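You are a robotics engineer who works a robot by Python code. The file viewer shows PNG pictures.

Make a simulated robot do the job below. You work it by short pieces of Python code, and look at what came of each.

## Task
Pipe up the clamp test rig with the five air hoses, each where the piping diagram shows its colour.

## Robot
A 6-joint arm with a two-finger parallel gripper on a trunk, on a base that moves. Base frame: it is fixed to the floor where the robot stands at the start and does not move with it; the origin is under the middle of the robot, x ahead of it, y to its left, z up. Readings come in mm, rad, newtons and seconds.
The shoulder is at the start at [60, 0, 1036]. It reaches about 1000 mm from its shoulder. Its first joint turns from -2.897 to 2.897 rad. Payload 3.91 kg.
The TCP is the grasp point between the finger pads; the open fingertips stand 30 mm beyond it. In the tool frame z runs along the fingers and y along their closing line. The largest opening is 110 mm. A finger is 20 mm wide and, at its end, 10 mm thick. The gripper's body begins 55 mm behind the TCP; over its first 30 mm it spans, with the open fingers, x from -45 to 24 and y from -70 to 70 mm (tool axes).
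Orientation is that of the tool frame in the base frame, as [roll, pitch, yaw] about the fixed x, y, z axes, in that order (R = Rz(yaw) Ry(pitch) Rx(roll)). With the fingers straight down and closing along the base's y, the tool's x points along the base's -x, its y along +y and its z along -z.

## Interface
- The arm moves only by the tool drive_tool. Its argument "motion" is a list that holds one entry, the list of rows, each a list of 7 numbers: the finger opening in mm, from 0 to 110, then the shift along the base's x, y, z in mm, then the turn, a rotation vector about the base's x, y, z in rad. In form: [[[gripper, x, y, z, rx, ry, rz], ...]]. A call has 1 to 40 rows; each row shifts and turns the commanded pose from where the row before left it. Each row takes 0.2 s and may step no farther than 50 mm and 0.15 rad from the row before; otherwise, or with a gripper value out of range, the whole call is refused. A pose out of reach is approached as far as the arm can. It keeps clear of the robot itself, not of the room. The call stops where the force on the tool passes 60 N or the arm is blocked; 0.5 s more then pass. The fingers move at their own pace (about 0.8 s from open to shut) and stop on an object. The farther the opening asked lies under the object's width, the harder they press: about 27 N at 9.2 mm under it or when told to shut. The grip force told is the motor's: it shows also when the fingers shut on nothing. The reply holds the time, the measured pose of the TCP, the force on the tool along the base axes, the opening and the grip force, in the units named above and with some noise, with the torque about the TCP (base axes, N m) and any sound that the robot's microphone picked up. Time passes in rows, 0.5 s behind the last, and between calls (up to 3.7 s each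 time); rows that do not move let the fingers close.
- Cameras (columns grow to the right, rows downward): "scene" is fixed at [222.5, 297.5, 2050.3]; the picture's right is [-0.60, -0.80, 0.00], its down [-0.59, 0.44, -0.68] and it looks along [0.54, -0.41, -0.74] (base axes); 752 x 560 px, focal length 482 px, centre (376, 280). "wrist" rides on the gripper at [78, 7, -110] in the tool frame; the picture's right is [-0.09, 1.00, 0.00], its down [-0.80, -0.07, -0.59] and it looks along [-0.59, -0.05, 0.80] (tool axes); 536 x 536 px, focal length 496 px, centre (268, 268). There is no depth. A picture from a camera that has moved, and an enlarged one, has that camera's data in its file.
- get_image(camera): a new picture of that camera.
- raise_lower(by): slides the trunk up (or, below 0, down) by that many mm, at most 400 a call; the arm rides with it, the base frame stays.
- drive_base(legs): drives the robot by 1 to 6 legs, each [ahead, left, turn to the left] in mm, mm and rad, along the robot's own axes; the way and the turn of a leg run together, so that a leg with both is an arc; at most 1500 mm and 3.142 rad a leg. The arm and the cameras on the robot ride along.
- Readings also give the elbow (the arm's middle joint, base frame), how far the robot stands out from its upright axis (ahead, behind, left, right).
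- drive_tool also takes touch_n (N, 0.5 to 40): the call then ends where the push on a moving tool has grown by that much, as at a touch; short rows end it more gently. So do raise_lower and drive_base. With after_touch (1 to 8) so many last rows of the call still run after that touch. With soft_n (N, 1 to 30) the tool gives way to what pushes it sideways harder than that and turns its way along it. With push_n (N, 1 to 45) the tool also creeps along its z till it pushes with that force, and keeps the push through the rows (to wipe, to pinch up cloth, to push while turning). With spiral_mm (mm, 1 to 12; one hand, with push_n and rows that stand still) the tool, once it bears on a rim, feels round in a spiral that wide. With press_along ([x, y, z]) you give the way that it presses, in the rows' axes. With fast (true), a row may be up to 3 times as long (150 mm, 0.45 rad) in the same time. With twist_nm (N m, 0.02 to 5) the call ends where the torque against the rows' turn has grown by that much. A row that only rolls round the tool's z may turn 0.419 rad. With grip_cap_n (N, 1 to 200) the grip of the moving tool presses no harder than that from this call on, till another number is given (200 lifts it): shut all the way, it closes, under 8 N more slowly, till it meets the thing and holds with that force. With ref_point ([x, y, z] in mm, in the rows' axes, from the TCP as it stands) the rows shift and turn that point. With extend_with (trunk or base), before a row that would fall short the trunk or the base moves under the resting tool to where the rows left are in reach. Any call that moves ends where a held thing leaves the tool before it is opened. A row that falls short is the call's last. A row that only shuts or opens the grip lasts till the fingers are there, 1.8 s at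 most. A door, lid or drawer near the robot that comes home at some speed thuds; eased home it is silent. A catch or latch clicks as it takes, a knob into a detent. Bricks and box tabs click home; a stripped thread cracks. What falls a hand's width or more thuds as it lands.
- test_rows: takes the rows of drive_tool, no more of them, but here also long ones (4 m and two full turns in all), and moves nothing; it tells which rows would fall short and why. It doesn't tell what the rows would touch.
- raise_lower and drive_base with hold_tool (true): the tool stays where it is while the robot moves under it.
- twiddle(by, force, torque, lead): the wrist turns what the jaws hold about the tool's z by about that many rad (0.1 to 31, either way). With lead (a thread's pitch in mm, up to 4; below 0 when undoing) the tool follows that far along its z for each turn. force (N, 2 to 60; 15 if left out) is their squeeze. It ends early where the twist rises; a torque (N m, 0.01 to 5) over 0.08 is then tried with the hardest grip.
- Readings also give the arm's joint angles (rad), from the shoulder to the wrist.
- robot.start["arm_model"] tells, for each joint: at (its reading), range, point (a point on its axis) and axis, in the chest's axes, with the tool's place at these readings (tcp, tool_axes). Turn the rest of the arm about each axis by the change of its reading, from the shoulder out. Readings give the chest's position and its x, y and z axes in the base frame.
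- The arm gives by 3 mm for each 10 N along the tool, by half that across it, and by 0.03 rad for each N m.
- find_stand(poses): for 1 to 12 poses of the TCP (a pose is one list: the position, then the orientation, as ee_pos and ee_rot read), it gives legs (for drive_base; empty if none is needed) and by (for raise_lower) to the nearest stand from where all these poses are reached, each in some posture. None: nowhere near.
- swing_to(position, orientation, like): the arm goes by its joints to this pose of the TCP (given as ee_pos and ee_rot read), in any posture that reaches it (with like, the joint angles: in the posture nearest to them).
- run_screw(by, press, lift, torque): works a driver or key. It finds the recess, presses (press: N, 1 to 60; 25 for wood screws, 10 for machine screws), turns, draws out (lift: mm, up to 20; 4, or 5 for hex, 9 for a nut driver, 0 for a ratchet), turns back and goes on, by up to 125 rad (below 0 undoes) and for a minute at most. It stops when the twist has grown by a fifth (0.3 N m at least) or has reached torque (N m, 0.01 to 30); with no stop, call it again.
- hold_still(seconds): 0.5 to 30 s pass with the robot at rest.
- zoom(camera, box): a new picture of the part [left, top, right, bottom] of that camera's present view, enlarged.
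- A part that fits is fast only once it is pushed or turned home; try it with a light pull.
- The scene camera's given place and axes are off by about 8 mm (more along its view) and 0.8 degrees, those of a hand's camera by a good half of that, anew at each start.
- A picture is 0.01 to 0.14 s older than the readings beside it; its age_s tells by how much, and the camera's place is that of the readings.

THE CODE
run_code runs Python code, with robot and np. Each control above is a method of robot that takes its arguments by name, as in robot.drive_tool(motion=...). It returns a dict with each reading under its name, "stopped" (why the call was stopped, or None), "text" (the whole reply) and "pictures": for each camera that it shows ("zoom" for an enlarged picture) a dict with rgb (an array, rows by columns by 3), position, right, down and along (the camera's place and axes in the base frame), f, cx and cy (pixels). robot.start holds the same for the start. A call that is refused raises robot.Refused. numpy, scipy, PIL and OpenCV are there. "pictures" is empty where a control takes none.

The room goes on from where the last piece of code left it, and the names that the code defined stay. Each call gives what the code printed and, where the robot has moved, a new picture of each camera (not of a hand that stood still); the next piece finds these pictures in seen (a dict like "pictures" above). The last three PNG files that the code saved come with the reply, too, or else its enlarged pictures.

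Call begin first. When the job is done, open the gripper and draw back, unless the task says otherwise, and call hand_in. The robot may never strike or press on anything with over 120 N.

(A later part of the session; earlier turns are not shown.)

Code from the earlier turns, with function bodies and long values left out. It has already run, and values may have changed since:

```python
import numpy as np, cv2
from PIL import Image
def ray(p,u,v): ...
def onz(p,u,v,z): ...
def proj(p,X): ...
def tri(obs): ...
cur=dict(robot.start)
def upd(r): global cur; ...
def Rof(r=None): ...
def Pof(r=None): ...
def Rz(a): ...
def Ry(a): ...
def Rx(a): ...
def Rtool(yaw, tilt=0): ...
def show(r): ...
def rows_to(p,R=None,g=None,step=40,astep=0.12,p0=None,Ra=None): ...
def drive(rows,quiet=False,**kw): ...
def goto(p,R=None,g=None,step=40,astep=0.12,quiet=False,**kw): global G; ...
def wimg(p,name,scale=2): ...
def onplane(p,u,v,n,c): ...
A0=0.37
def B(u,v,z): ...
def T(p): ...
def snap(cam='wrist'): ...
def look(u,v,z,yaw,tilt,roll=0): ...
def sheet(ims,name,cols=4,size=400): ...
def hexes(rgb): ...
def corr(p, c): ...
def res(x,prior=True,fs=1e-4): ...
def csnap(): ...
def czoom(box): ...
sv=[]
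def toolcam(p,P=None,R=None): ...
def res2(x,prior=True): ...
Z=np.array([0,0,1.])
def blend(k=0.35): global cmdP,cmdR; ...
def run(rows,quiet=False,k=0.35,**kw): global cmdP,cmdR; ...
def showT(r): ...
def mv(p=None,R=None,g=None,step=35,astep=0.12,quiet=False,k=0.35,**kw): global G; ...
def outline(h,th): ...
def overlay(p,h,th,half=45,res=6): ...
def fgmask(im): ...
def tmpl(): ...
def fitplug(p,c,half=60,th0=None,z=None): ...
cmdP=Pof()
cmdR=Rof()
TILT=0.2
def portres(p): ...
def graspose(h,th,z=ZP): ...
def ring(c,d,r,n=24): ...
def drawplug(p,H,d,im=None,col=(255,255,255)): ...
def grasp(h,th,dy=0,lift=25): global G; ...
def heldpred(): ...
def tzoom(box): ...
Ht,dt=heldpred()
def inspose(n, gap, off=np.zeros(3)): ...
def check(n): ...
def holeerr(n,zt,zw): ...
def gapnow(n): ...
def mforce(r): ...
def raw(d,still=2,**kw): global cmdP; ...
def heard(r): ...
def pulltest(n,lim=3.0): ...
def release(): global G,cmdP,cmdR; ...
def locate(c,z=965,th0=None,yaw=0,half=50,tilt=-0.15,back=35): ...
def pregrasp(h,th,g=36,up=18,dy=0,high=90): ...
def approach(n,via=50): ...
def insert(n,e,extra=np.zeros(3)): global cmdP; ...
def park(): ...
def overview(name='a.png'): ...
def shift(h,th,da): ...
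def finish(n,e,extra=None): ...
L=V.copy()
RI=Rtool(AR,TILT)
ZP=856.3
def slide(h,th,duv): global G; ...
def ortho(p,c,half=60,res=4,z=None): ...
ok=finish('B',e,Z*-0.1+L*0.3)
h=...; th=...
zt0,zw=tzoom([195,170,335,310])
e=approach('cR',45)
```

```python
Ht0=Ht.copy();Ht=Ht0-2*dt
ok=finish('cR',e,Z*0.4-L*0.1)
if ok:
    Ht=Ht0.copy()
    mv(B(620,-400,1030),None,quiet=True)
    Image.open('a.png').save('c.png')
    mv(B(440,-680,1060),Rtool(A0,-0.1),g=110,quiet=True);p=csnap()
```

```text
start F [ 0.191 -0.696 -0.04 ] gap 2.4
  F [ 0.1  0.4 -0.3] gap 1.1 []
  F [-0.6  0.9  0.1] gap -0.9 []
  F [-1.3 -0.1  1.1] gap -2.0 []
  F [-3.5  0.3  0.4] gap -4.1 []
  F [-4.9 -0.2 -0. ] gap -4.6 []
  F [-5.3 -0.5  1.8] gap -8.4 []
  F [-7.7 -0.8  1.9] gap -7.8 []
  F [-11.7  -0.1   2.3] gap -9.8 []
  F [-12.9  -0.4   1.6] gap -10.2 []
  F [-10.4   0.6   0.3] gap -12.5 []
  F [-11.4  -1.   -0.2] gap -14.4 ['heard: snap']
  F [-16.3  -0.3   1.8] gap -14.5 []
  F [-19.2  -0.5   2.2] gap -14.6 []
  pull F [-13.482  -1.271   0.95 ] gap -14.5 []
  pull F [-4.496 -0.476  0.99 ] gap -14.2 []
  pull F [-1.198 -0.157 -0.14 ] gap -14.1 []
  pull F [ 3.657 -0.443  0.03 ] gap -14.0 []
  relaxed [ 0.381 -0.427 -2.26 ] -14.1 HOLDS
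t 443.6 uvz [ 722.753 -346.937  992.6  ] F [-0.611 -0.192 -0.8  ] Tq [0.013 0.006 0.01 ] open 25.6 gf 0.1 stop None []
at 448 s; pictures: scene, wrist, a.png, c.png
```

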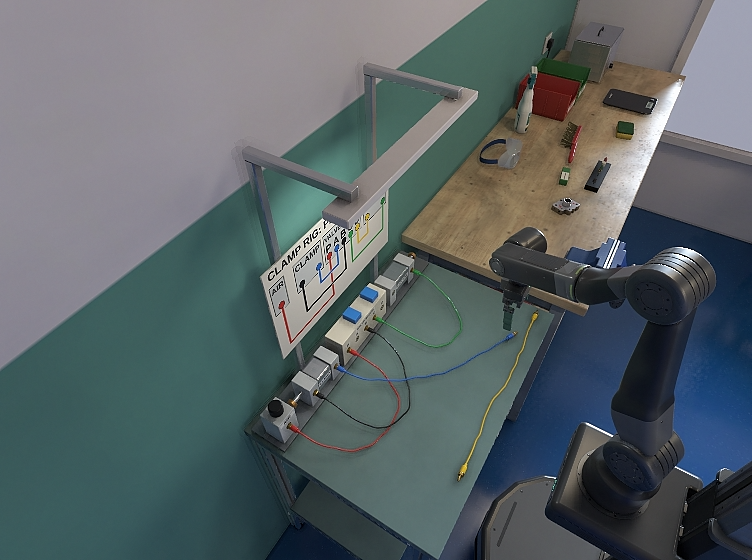

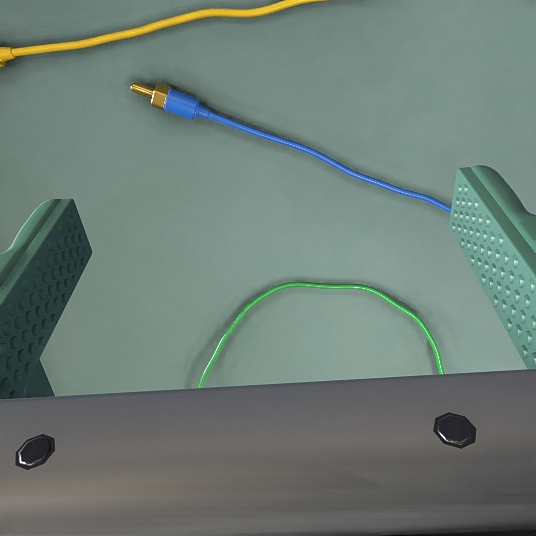

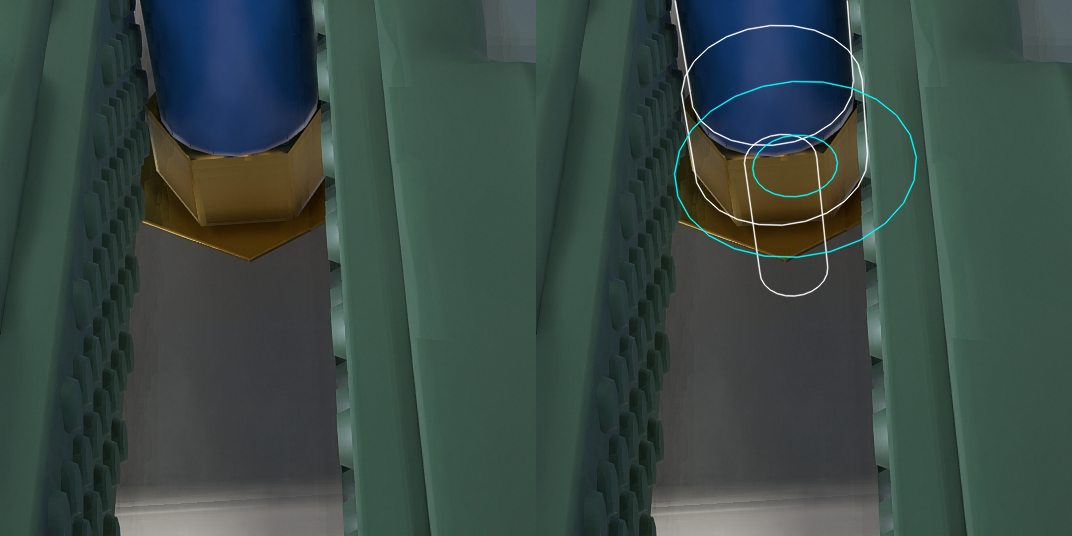

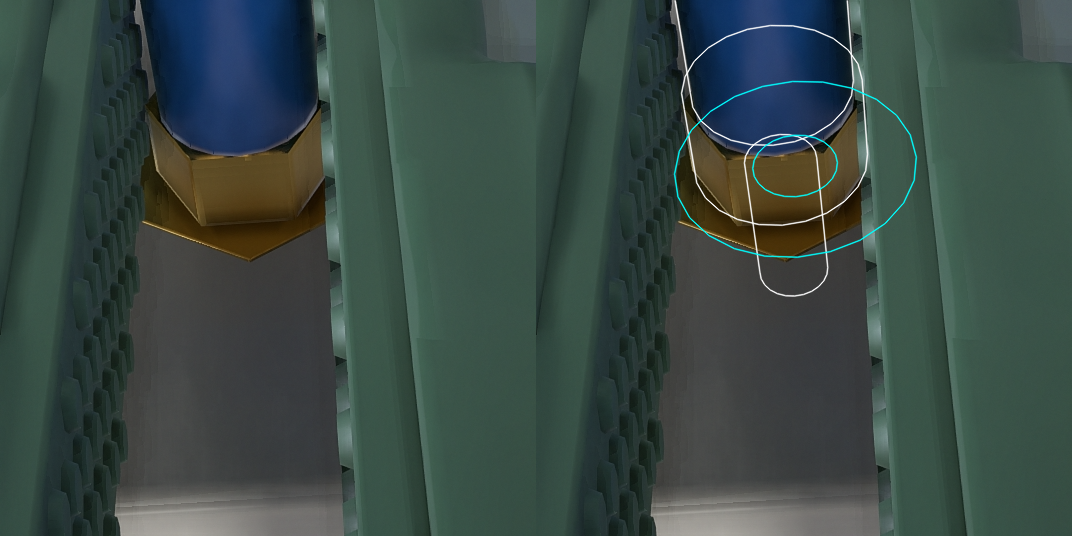

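```python
c=T(onz(p,154,94,ZP))[:2];print(c)
h,th,p=locate(c,z=985,th0=-2.0)
Image.fromarray(overlay(p,h,th)).save('b.png')
if np.linalg.norm(h-c)<12:
    mv(B(h[0]+10,h[1]+20,985),None,g=32,quiet=True)
    z=pregrasp(h,th,g=32,high=100)
```

```text
[ 430.677 -751.455]
plug [ 430.773 -750.888] th -2.015 score 0.896 px [284.783  95.401]
t 455.7 uvz [ 441.178 -729.719  900.5  ] F [0.139 0.911 0.1  ] Tq [-0.013 -0.006  0.   ] open 31.5 gf 0.1 stop None []
at 456 s; pictures: scene, wrist, b.png, a.png
```

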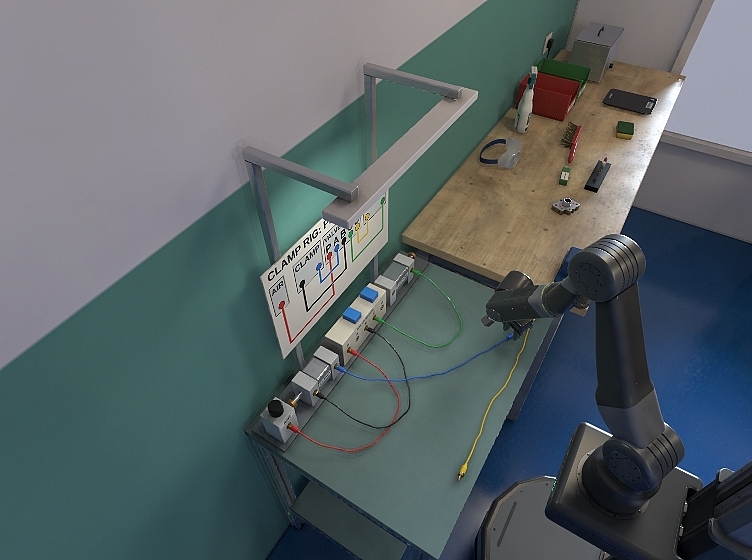

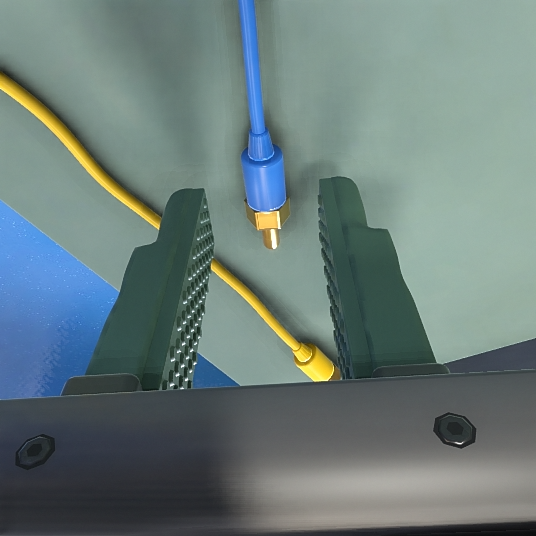

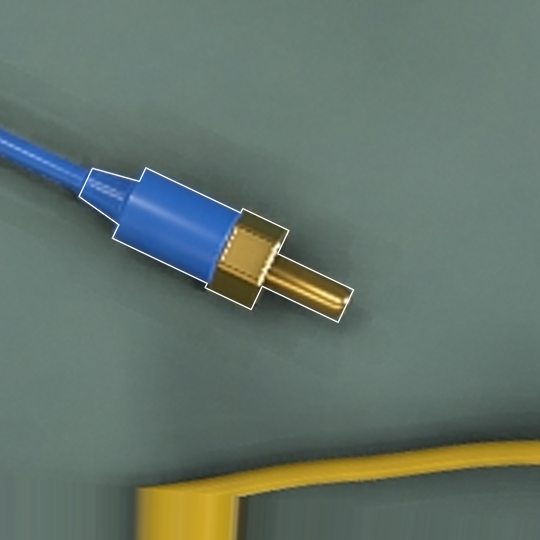

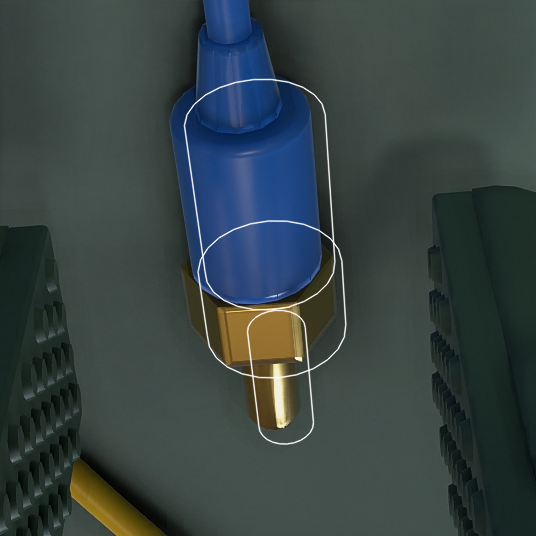

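```python
r=grasp(shift(h,th,-1.0),th,-1.1)
zt0,zw=tzoom([195,170,335,310]);Image.fromarray(drawplug(zt0,Ht,dt)).save('b.png')
mv(B(460,-650,950),Rtool(A0-1.4,TILT),step=15,astep=0.1)
mv(B(540,-530,955),Rtool(A0-0.55,TILT),step=15,astep=0.1)
mv(B(660,-460,955),RI,step=15,astep=0.1)
Image.fromarray(csnap()['rgb']).save('c.png')
e=approach('A',40)
```

```text
t 458.1 uvz [ 440.141 -728.244  881.9  ] F [-0.036 -0.093  0.7  ] Tq [-0.017  0.039  0.02 ] open 31.5 gf 0.0 stop stopped in row 6: the force on the tool changed by as much as was asked; the commanded pose now lies on the row's line, as far along as the tool got []
touch z - planned -0.5817310238722939
t 459.4 uvz [ 440.141 -728.244  882.4  ] F [0.331 0.301 0.4  ] Tq [-0.004 -0.009 -0.02 ] open 13.6 gf 26.7 stop None []
t 460.3 uvz [ 441.14  -727.881  908.6  ] F [ 0.441 -1.351 -0.9  ] Tq [ 0.004  0.009 -0.01 ] open 13.6 gf 27.3 stop None []
t 462.3 uvz [ 459.835 -649.539  948.8  ] F [-0.166 -0.15   0.   ] Tq [ 0.002 -0.022  0.03 ] open 13.6 gf 27.0 stop None []
t 464.9 uvz [ 540.906 -530.393  954.8  ] F [-0.497 -0.451 -0.1  ] Tq [-0.019  0.007  0.   ] open 13.6 gf 26.8 stop None []
t 467.8 uvz [ 659.633 -460.175  954.2  ] F [-0.388 -0.171  0.4  ] Tq [0.035 0.008 0.   ] open 13.6 gf 27.6 stop None []
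t 470.8 uvz [ 750.856 -455.335  936.6  ] F [ 0.989 -0.491 -0.5  ] Tq [ 0.009 -0.004  0.   ] open 13.6 gf 26.9 stop None []
hole px [265.462 374.876] area 3352 gap 12.8 err L,Z -0.45 0.32
at 471 s; pictures: scene, wrist, b.png, c.png, a.png
```

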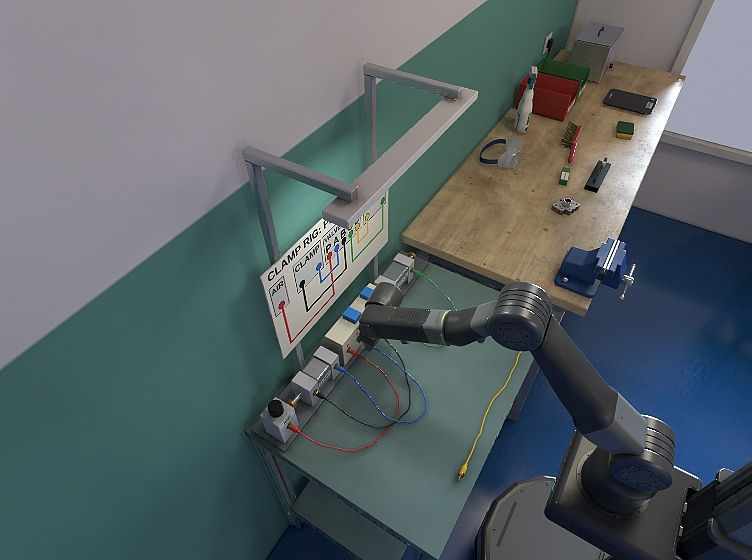

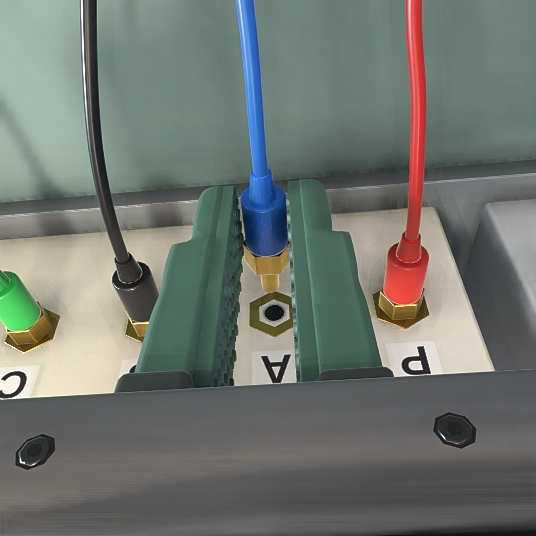

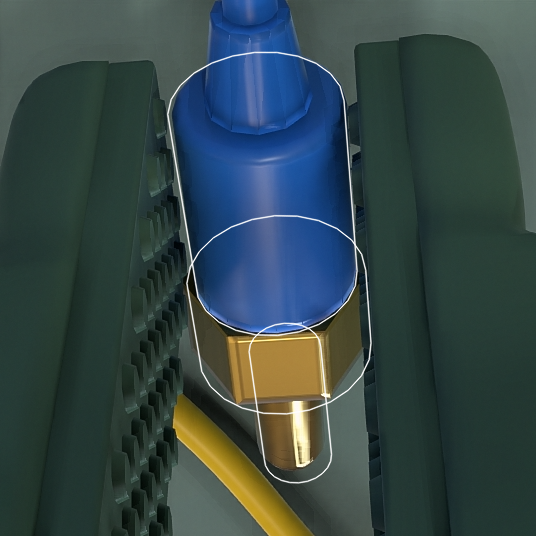

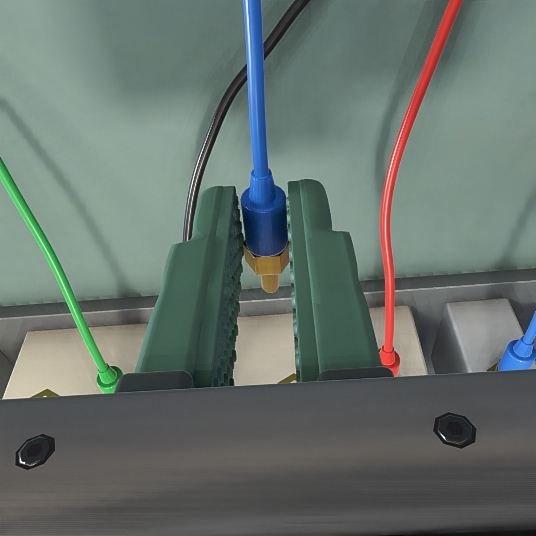

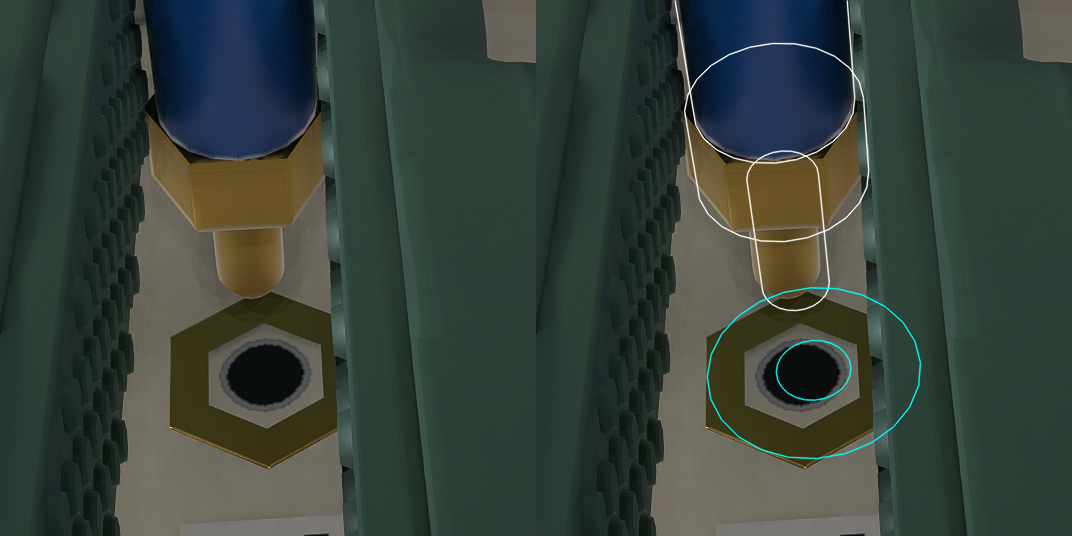

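```python
Ht=Ht0-1.4*dt
ok=finish('A',e,Z*0.3+L*0.65)
if ok:
    Ht=Ht0.copy()
    mv(B(620,-480,1030),None,quiet=True)
    Image.open('a.png').save('c.png')
    h,th,p=locate((386,-284),z=975)
```

```text
start F [ 0.067  0.532 -0.06 ] gap 3.2
  F [-0.4 -0.6 -0.3] gap 2.1 []
  F [ 0.1 -0.4 -0.3] gap -0.9 []
  F [-1.3 -0.6 -0.3] gap -2.6 []
  F [-3.   0.5  0.7] gap -4.2 []
  F [-4.8  1.5  0.9] gap -4.4 []
  F [-4.3  1.3  0.6] gap -7.5 []
  F [-6.6  1.7  1. ] gap -8.5 []
  F [-10.    1.    1.2] gap -8.7 []
  F [-11.2   0.6   0.5] gap -12.3 []
  F [-10.2   1.1   1.1] gap -15.6 ['heard: snap']
  F [-13.3   1.2   1.4] gap -16.0 []
  F [-16.8   1.    1.8] gap -16.1 []
  pull F [-11.244   1.401   0.06 ] gap -16.1 []
  pull F [-2.755  0.253 -1.56 ] gap -15.9 []
  pull F [ 1.921  1.69  -2.28 ] gap -15.7 []
  pull F [ 6.354  2.223 -2.96 ] gap -14.0 []
  relaxed [ 0.124  1.26  -1.07 ] -14.1 HOLDS
t 489.0 uvz [ 722.979 -455.034  991.6  ] F [0.274 0.43  0.8  ] Tq [0.   0.   0.02] open 25.8 gf 0.1 stop None []
plug [ 386.168 -281.188] th 1.597 score 0.881 px [281.077  99.474]
at 493 s; pictures: scene, wrist, c.png, a.png
```

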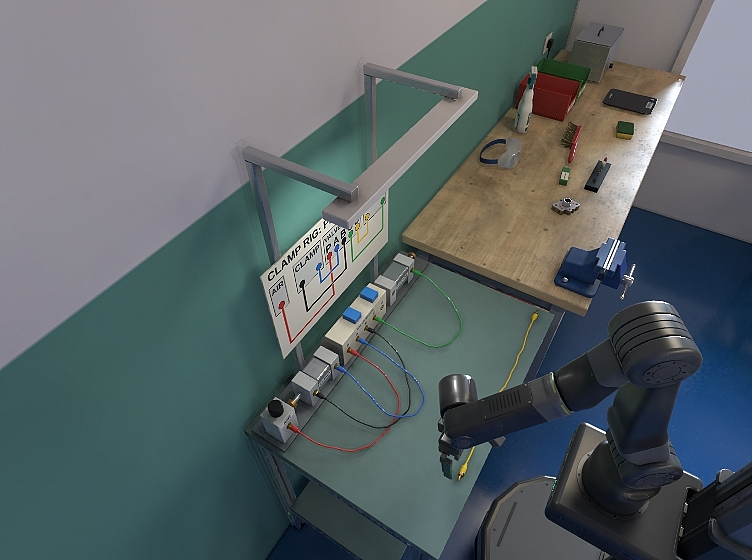

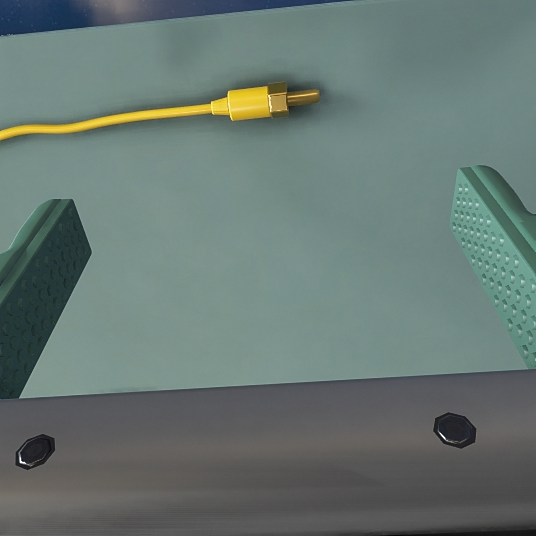

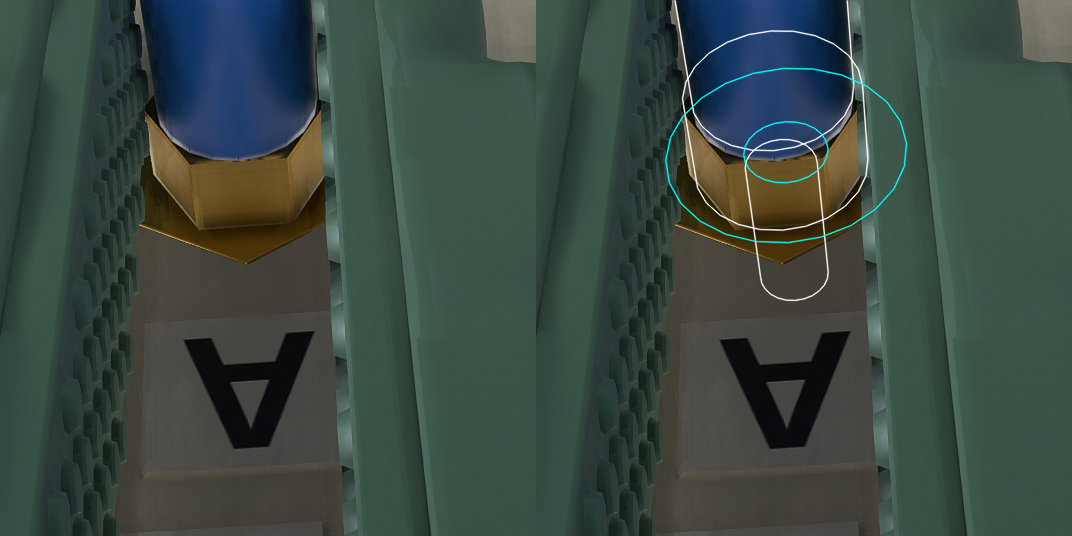

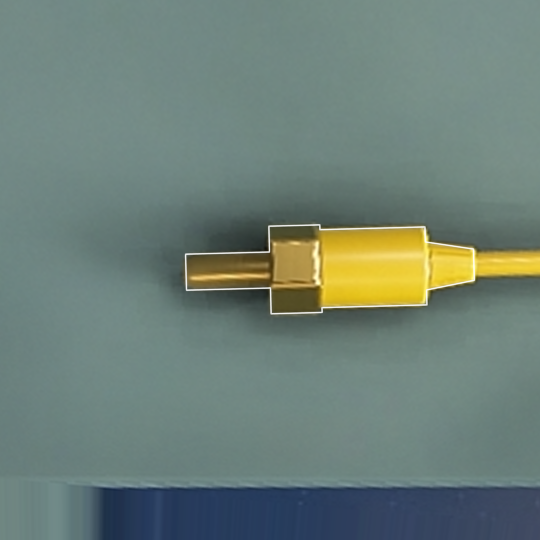

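```python
mv(B(440,-600,1010),Rtool(A0,-0.15),quiet=True)
mv(B(450,-815,1000),Rtool(A0,-0.15),quiet=True)
p=csnap()
h,th,f=fitplug(p,(400,-862),35,-1.5);print(h,th,f)
Image.fromarray(overlay(p,h,th)).save('b.png')
Sx=robot.zoom(camera='scene',box=[480,200,660,360])
```

```text
[ 401.449 -860.522] -1.5434649283228388 0.8838350844266375
at 497 s; pictures: scene, wrist, b.png
```

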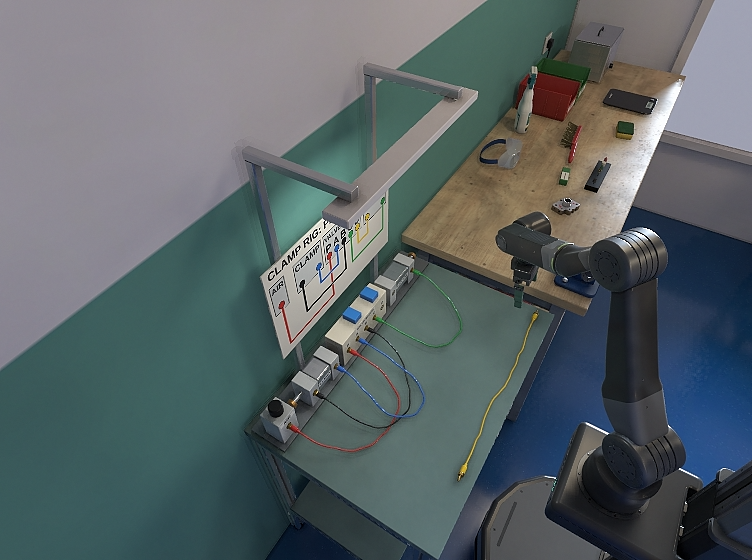

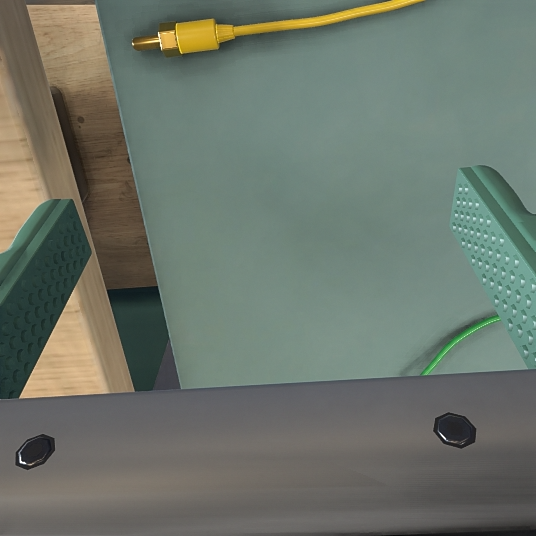

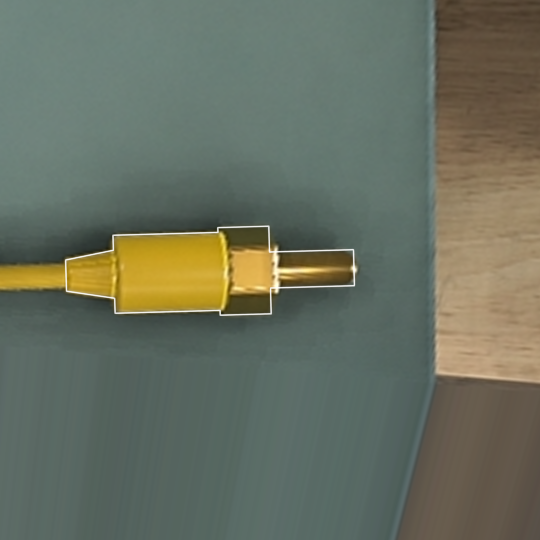

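```python
mv(B(420,-780,1000),None,g=32,quiet=True)
mv(B(402,-790,990),Rtool(A0+th,TILT),quiet=True)
z=pregrasp(h,th,g=32,high=90)
print(cur['joint angles'])
```

```text
t 504.0 uvz [ 400.871 -836.682  900.3  ] F [ 0.379 -0.683 -0.2  ] Tq [0.02  0.024 0.   ] open 31.6 gf 0.1 stop None []
[0.663, 0.731, 0.0, 1.676, -0.267, 0.625, 1.089]
at 504 s; pictures: scene, wrist, a.png
```

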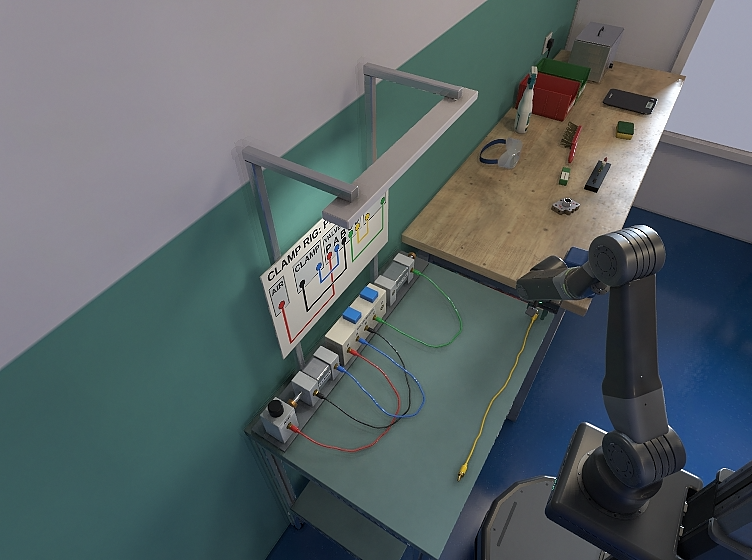

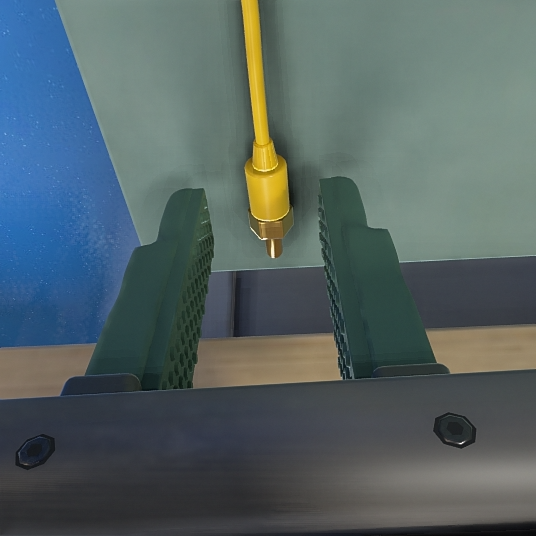

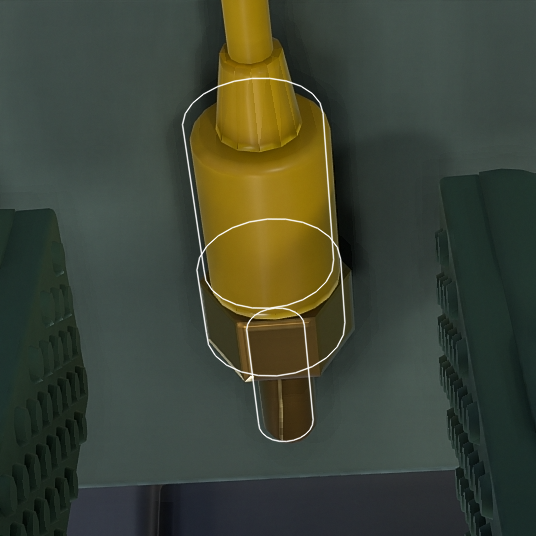

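```python
r=grasp(shift(h,th,0.0),th,0.5)
zt0,zw=tzoom([195,170,335,310]);Image.fromarray(drawplug(zt0,Ht,dt)).save('b.png')
mv(B(480,-815,955),Rtool(A0-1.3,TILT),step=15,astep=0.1)
mv(B(590,-765,958),Rtool(A0-0.8,TILT),step=15,astep=0.1)
mv(B(680,-680,955),Rtool(A0-0.1,TILT),step=15,astep=0.1)
e=approach('eL',40)
```

```text
t 506.4 uvz [ 400.824 -835.698  881.7  ] F [ 0.28  -0.108  1.1  ] Tq [0.007 0.019 0.03 ] open 31.6 gf 0.1 stop stopped in row 5: the force on the tool changed by as much as was asked; the commanded pose now lies on the row's line, as far along as the tool got []
touch z - planned -0.7817310238722257
t 507.8 uvz [ 401.891 -836.541  882.   ] F [ 0.135 -0.481  0.5  ] Tq [-0.024 -0.034  0.04 ] open 11.6 gf 27.4 stop None []
t 508.9 uvz [ 401.139 -835.713  907.1  ] F [ 0.078 -0.352  0.4  ] Tq [ 0.013  0.006 -0.02 ] open 11.6 gf 27.0 stop None []
t 510.9 uvz [ 480.47  -814.248  956.   ] F [-0.87  -0.306  0.3  ] Tq [ 0.011  0.028 -0.05 ] open 11.6 gf 26.9 stop None []
t 513.7 uvz [ 590.071 -764.516  957.8  ] F [ 0.285 -0.647  0.4  ] Tq [-0.004 -0.009 -0.02 ] open 11.6 gf 27.1 stop None []
t 515.9 uvz [ 679.479 -680.566  953.4  ] F [ 0.301 -0.331 -0.8  ] Tq [ 0.032 -0.002  0.04 ] open 11.6 gf 27.2 stop None []
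t 519.1 uvz [ 751.691 -660.308  936.9  ] F [-0.626 -0.508 -0.6  ] Tq [ 0.036 -0.046  0.02 ] open 11.6 gf 27.0 stop None []
hole px [285.955 373.887] area 3354 gap 12.5 err L,Z 1.52 0.59
at 519 s; pictures: scene, wrist, b.png, a.png
```

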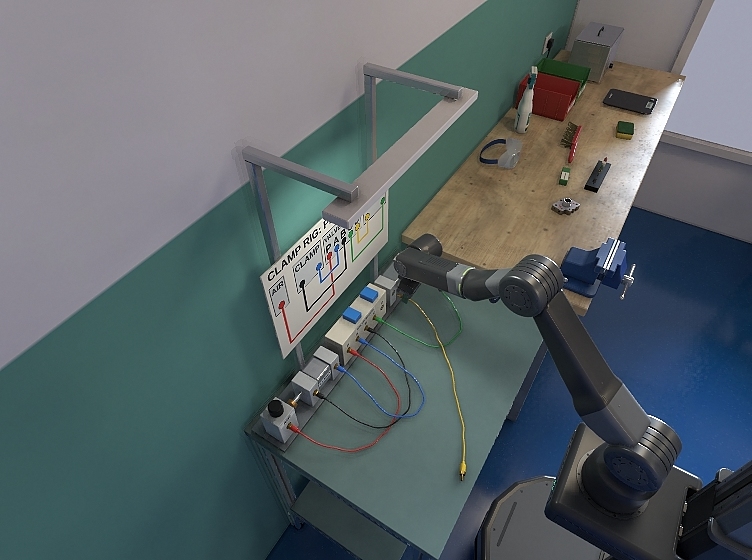

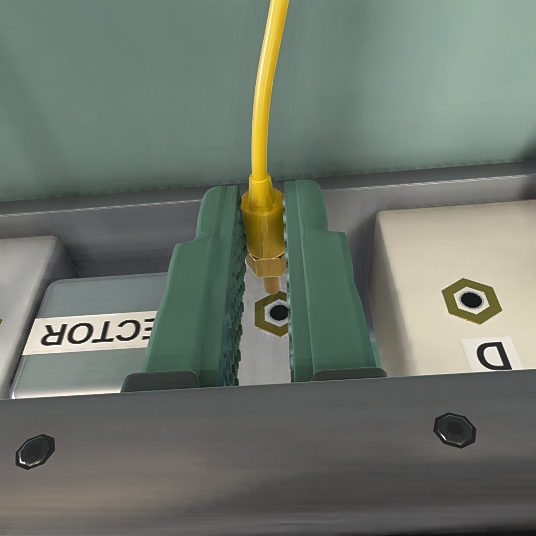

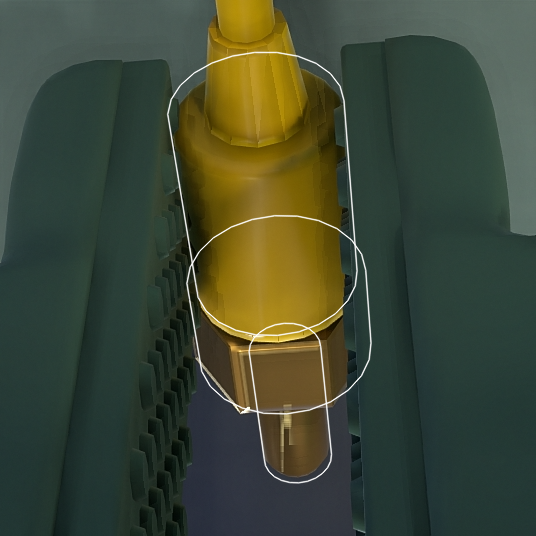

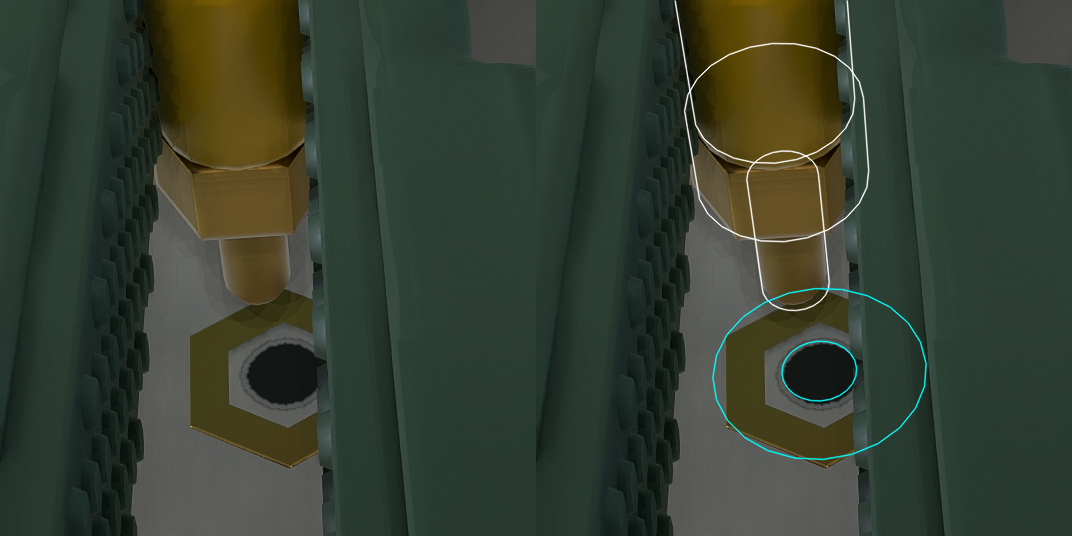

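```python
raw(e);zt,zw=check('eL');e=holeerr('eL',zt,zw)
ok=finish('eL',e,Z*0.4+L*0.3)
if ok:
    mv(B(620,-640,1030),None,quiet=True)
    Image.open('a.png').save('c.png')
    h,th,p=locate((386,-284),z=975)
```

```text
hole px [266.626 372.011] area 3318 gap 12.5 err L,Z -0.28 0.22
start F [-0.123 -0.124  0.2  ] gap 2.9
  F [ 0.   0.5 -0.3] gap 1.9 []
  F [ 0.4 -0.1 -0.6] gap -1.0 []
  F [-1.3 -0.8 -1.2] gap -2.1 []
  F [-2.9 -0.2 -2.1] gap -3.6 []
  F [-5.  -0.6  0.5] gap -5.1 []
  F [-3.6  0.4  0.3] gap -6.8 []
  F [-8.2  0.7  0.2] gap -8.2 []
  F [-11.5   0.6   2. ] gap -9.2 []
  F [-12.5   1.6   0.9] gap -10.7 []
  F [-10.3   0.7   1.7] gap -12.3 ['heard: snap']
  F [-13.1   1.1   1. ] gap -13.4 []
  F [-15.3   0.9   1. ] gap -13.4 []
  F [-17.6   2.5   1.2] gap -13.5 []
  pull F [-12.473   2.049   1.18 ] gap -13.3 []
  pull F [-4.445  1.177 -0.26 ] gap -13.1 []
  pull F [ 1.126  0.443 -2.06 ] gap -13.0 []
  pull F [ 4.196  1.194 -2.78 ] gap -13.0 []
  relaxed [ 1.845  0.775 -2.95 ] -13.0 HOLDS
t 538.6 uvz [ 722.784 -661.002  992.8  ] F [-0.217 -0.559  0.1  ] Tq [-0.019  0.007  0.   ] open 25.8 gf 0.0 stop None []
plug [ 385.302 -296.787] th 2.103 score 0.882 px [277.992 105.088]
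at 543 s; pictures: scene, wrist, c.png, a.png
```

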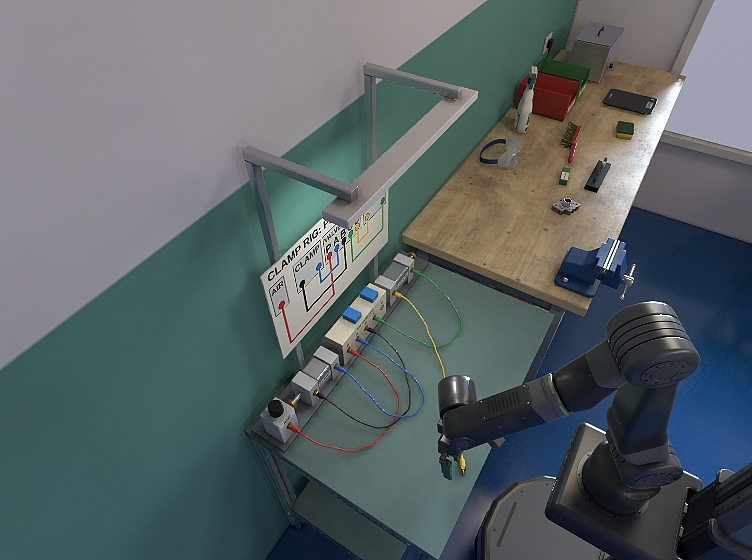

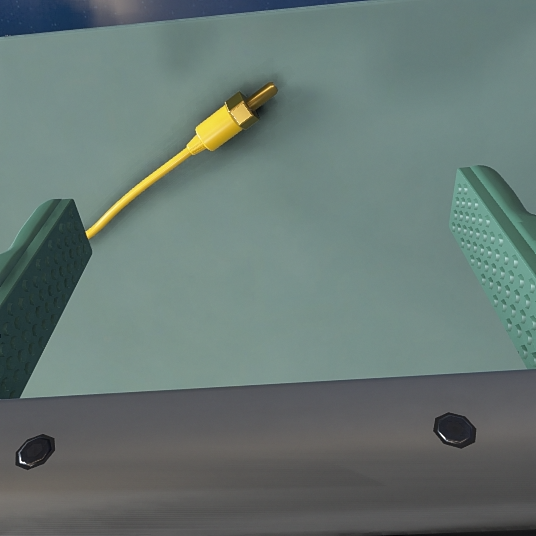

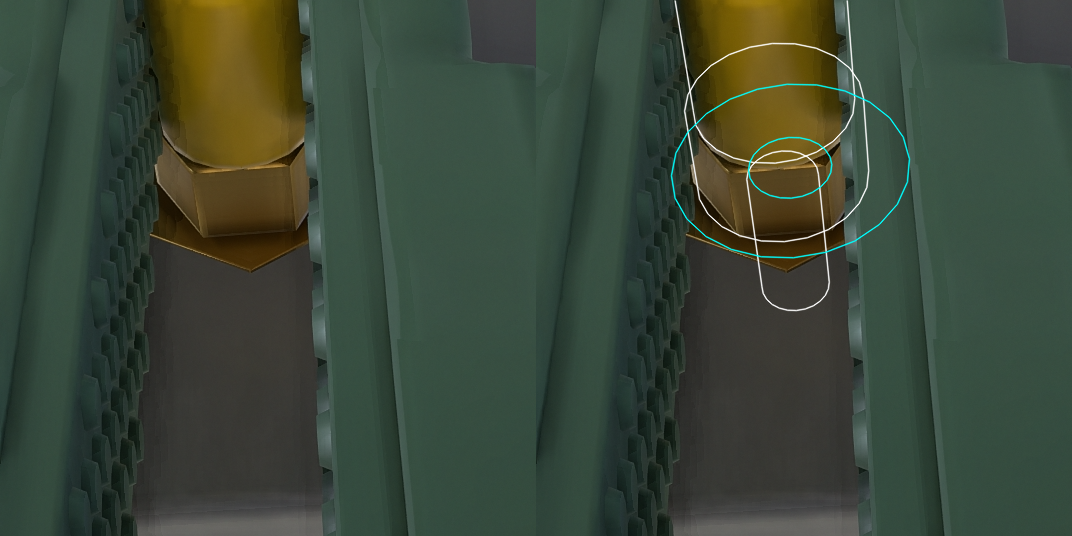

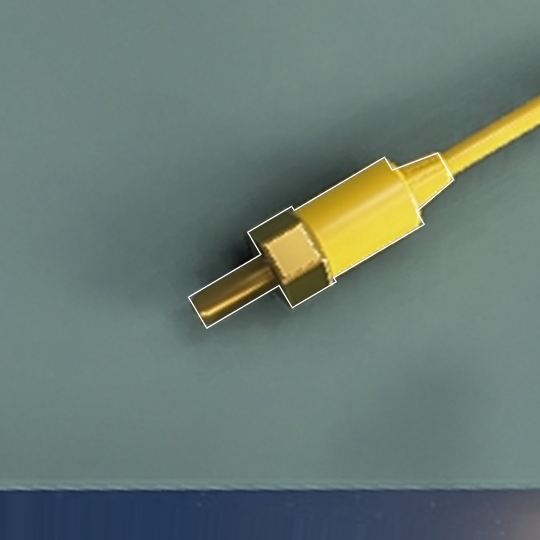

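```python
mv(B(h[0]+10,h[1]-20,975),None,g=32,quiet=True)
P,R=graspose(h,th)
print(robot.test_rows(motion=[rows_to(P+Z*90,R,32,60,0.15,cmdP,cmdR)+[[32,0,0,-90,0,0,0]]])['text'])
z=pregrasp(h,th,g=32,high=90)
print(cur['joint angles'])
```

```text
every row is in reach
t 549.6 uvz [ 397.297 -317.988  899.3  ] F [-0.015 -0.316  0.7  ] Tq [ 0.01  -0.057  0.01 ] open 32.2 gf 0.0 stop None []
[-0.464, 0.567, 0.0, 1.904, 0.312, 0.709, -1.878]
at 550 s; pictures: scene, wrist, a.png
```

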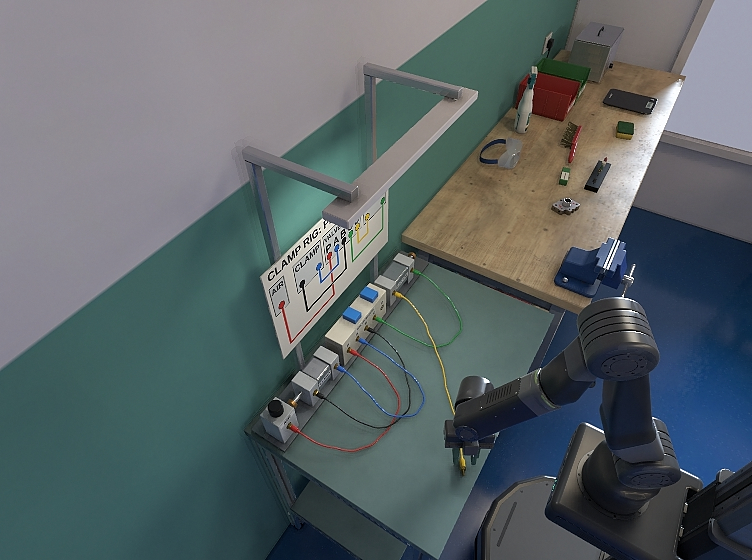

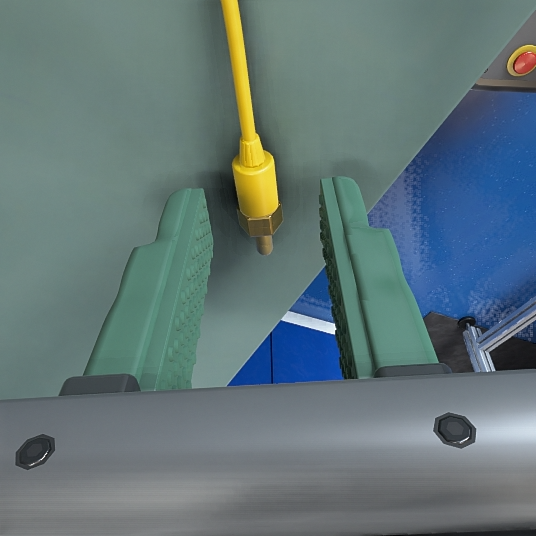

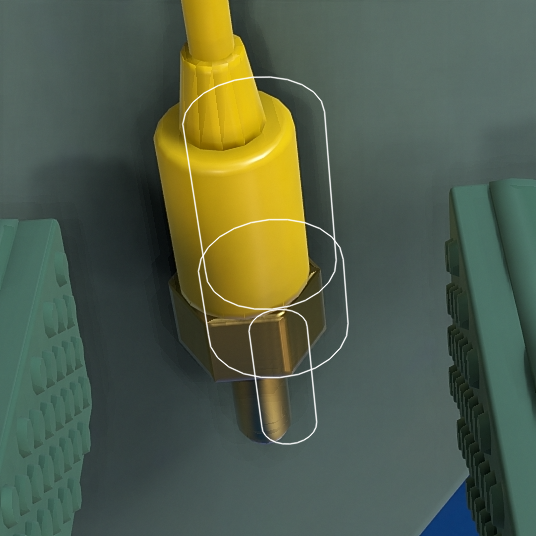

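```python
r=grasp(shift(h,th,0.0),th,-2.4)
zt0,zw=tzoom([195,170,335,310]);Image.fromarray(drawplug(zt0,Ht,dt)).save('b.png')
mv(B(430,-390,950),Rtool(A0+1.5,TILT),step=15,astep=0.1)
mv(B(520,-500,955),Rtool(A0+0.7,TILT),step=15,astep=0.1)
mv(B(620,-570,955),Rtool(A0+0.1,TILT),step=15,astep=0.1)
mv(B(685,-591,952),RI,step=15,astep=0.1)
Image.fromarray(csnap()['rgb']).save('c.png')
e=approach('D',40)
```

```text
t 551.8 uvz [ 396.57 -315.99  882.  ] F [0.238 0.337 0.4  ] Tq [0.026 0.011 0.01 ] open 32.2 gf 0.0 stop stopped in row 5: the force on the tool changed by as much as was asked; the commanded pose now lies on the row's line, as far along as the tool got []
touch z - planned -0.4817310238722712
t 553.1 uvz [ 397.687 -314.492  881.9  ] F [ 0.911 -0.139  0.1  ] Tq [-0.009  0.004 -0.01 ] open 13.5 gf 27.2 stop None []
t 554.1 uvz [ 398.007 -318.37   908.2  ] F [-0.331 -0.301 -0.4  ] Tq [-0.015  0.017 -0.01 ] open 13.5 gf 26.8 stop None []
t 556.3 uvz [ 430.939 -389.707  950.3  ] F [-0.253 -0.653 -0.6  ] Tq [0.007 0.019 0.02 ] open 13.5 gf 27.0 stop None []
t 558.8 uvz [ 520.338 -499.355  953.9  ] F [0.518 0.228 0.9  ] Tq [-0.009  0.004  0.01 ] open 13.6 gf 27.0 stop None []
t 561.6 uvz [ 619.877 -570.14   954.5  ] F [ 0.192 -0.611 -0.3  ] Tq [ 0.028 -0.011  0.02 ] open 13.6 gf 27.3 stop None []
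t 563.1 uvz [ 686.825 -591.387  951.5  ] F [-0.782  0.196  0.1  ] Tq [0.004 0.009 0.   ] open 13.6 gf 27.1 stop None []
t 565.7 uvz [ 749.704 -591.321  938.2  ] F [ 0.352  0.078 -0.8  ] Tq [ 0.019 -0.007  0.02 ] open 13.6 gf 26.9 stop None []
hole px [266.428 376.096] area 3323 gap 13.2 err L,Z -0.37 0.16
at 566 s; pictures: scene, wrist, b.png, c.png, a.png
```

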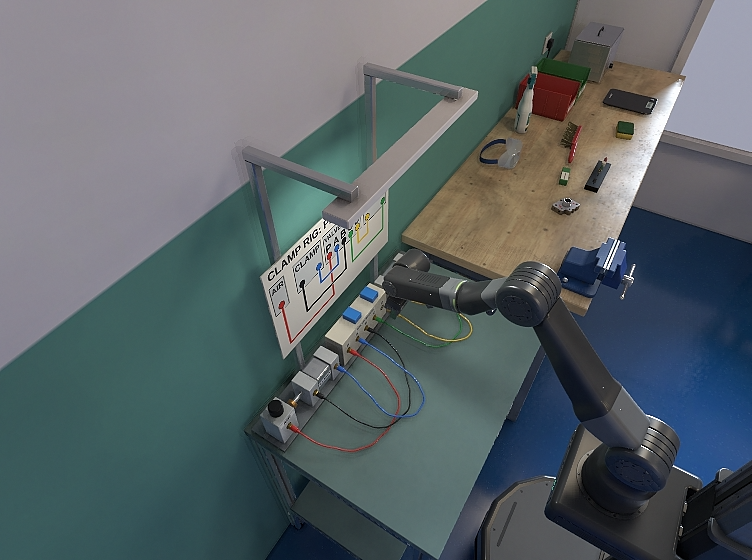

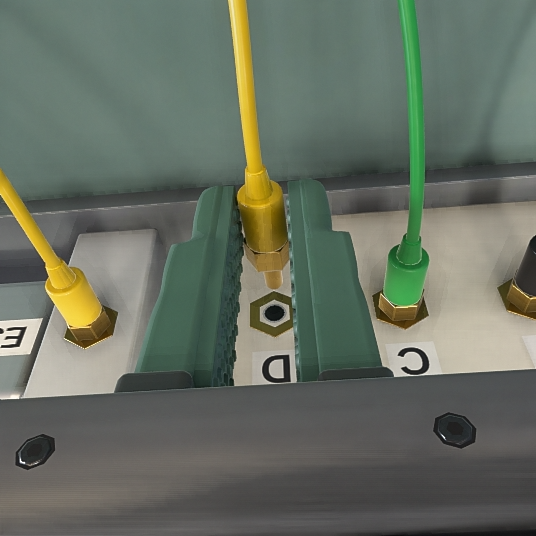

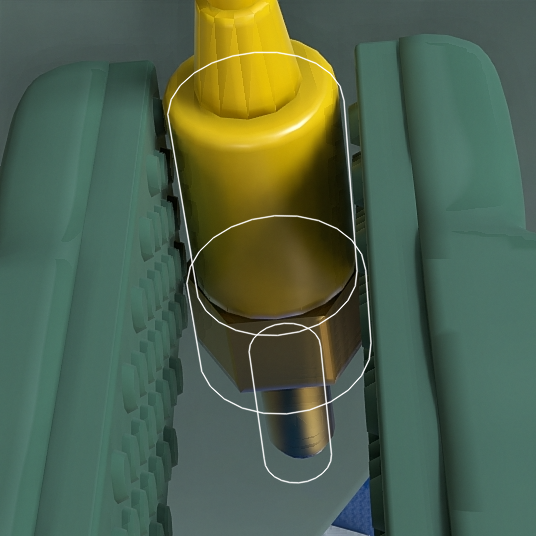

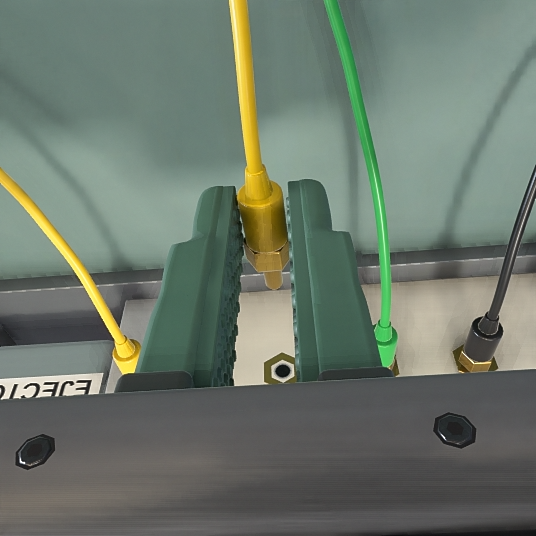

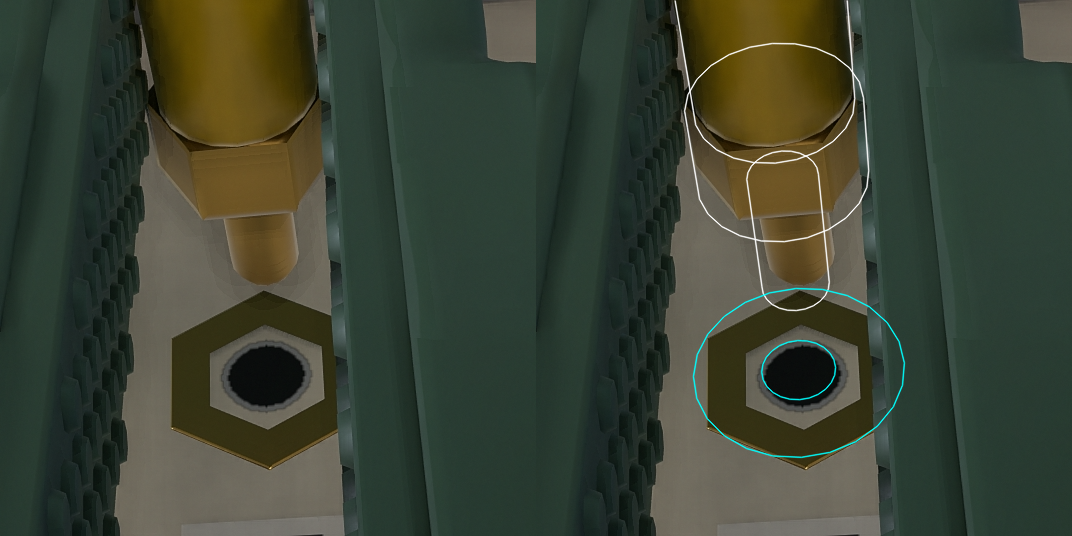

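```python
Ht=Ht0-2.9*dt
ok=finish('D',e,Z*0.4-L*0.4)
if ok:
    Ht=Ht0.copy()
    mv(B(660,-600,1020),None,g=110,quiet=True)
```

```text
start F [ 0.248 -0.633 -0.36 ] gap 1.8
  F [0.1 0.9 0. ] gap 1.1 []
  F [-0.3  0.6  0.2] gap -1.6 []
  F [-1.5 -0.7  0.6] gap -3.8 []
  F [-3.4 -0.8  0.7] gap -4.2 []
  F [-3.7 -1.2  0.8] gap -6.0 []
  F [-4.1 -0.3  2.2] gap -7.8 []
  F [-8.  -0.1  1.3] gap -8.1 []
  F [-12.3  -0.1   1.2] gap -10.7 []
  F [-11.    0.2   1.7] gap -11.6 []
  F [-10.4  -0.3   1.6] gap -13.8 ['heard: snap']
  F [-14.   -0.7   2. ] gap -14.1 []
  F [-18.3   0.9   2.7] gap -14.3 []
  pull F [-10.769  -0.693   0.93 ] gap -14.1 []
  pull F [-3.322 -0.546  0.27 ] gap -13.9 []
  pull F [ 0.988 -0.523 -0.39 ] gap -13.8 []
  pull F [ 4.864 -0.76  -1.18 ] gap -13.7 []
  relaxed [ 2.748 -0.133 -0.58 ] -13.7 HOLDS
t 583.5 uvz [ 724.047 -590.272  991.6  ] F [ 0.508 -0.626 -0.2  ] Tq [-0.004  0.045 -0.03 ] open 25.5 gf 0.1 stop None []
at 585 s; pictures: scene, wrist, a.png
```

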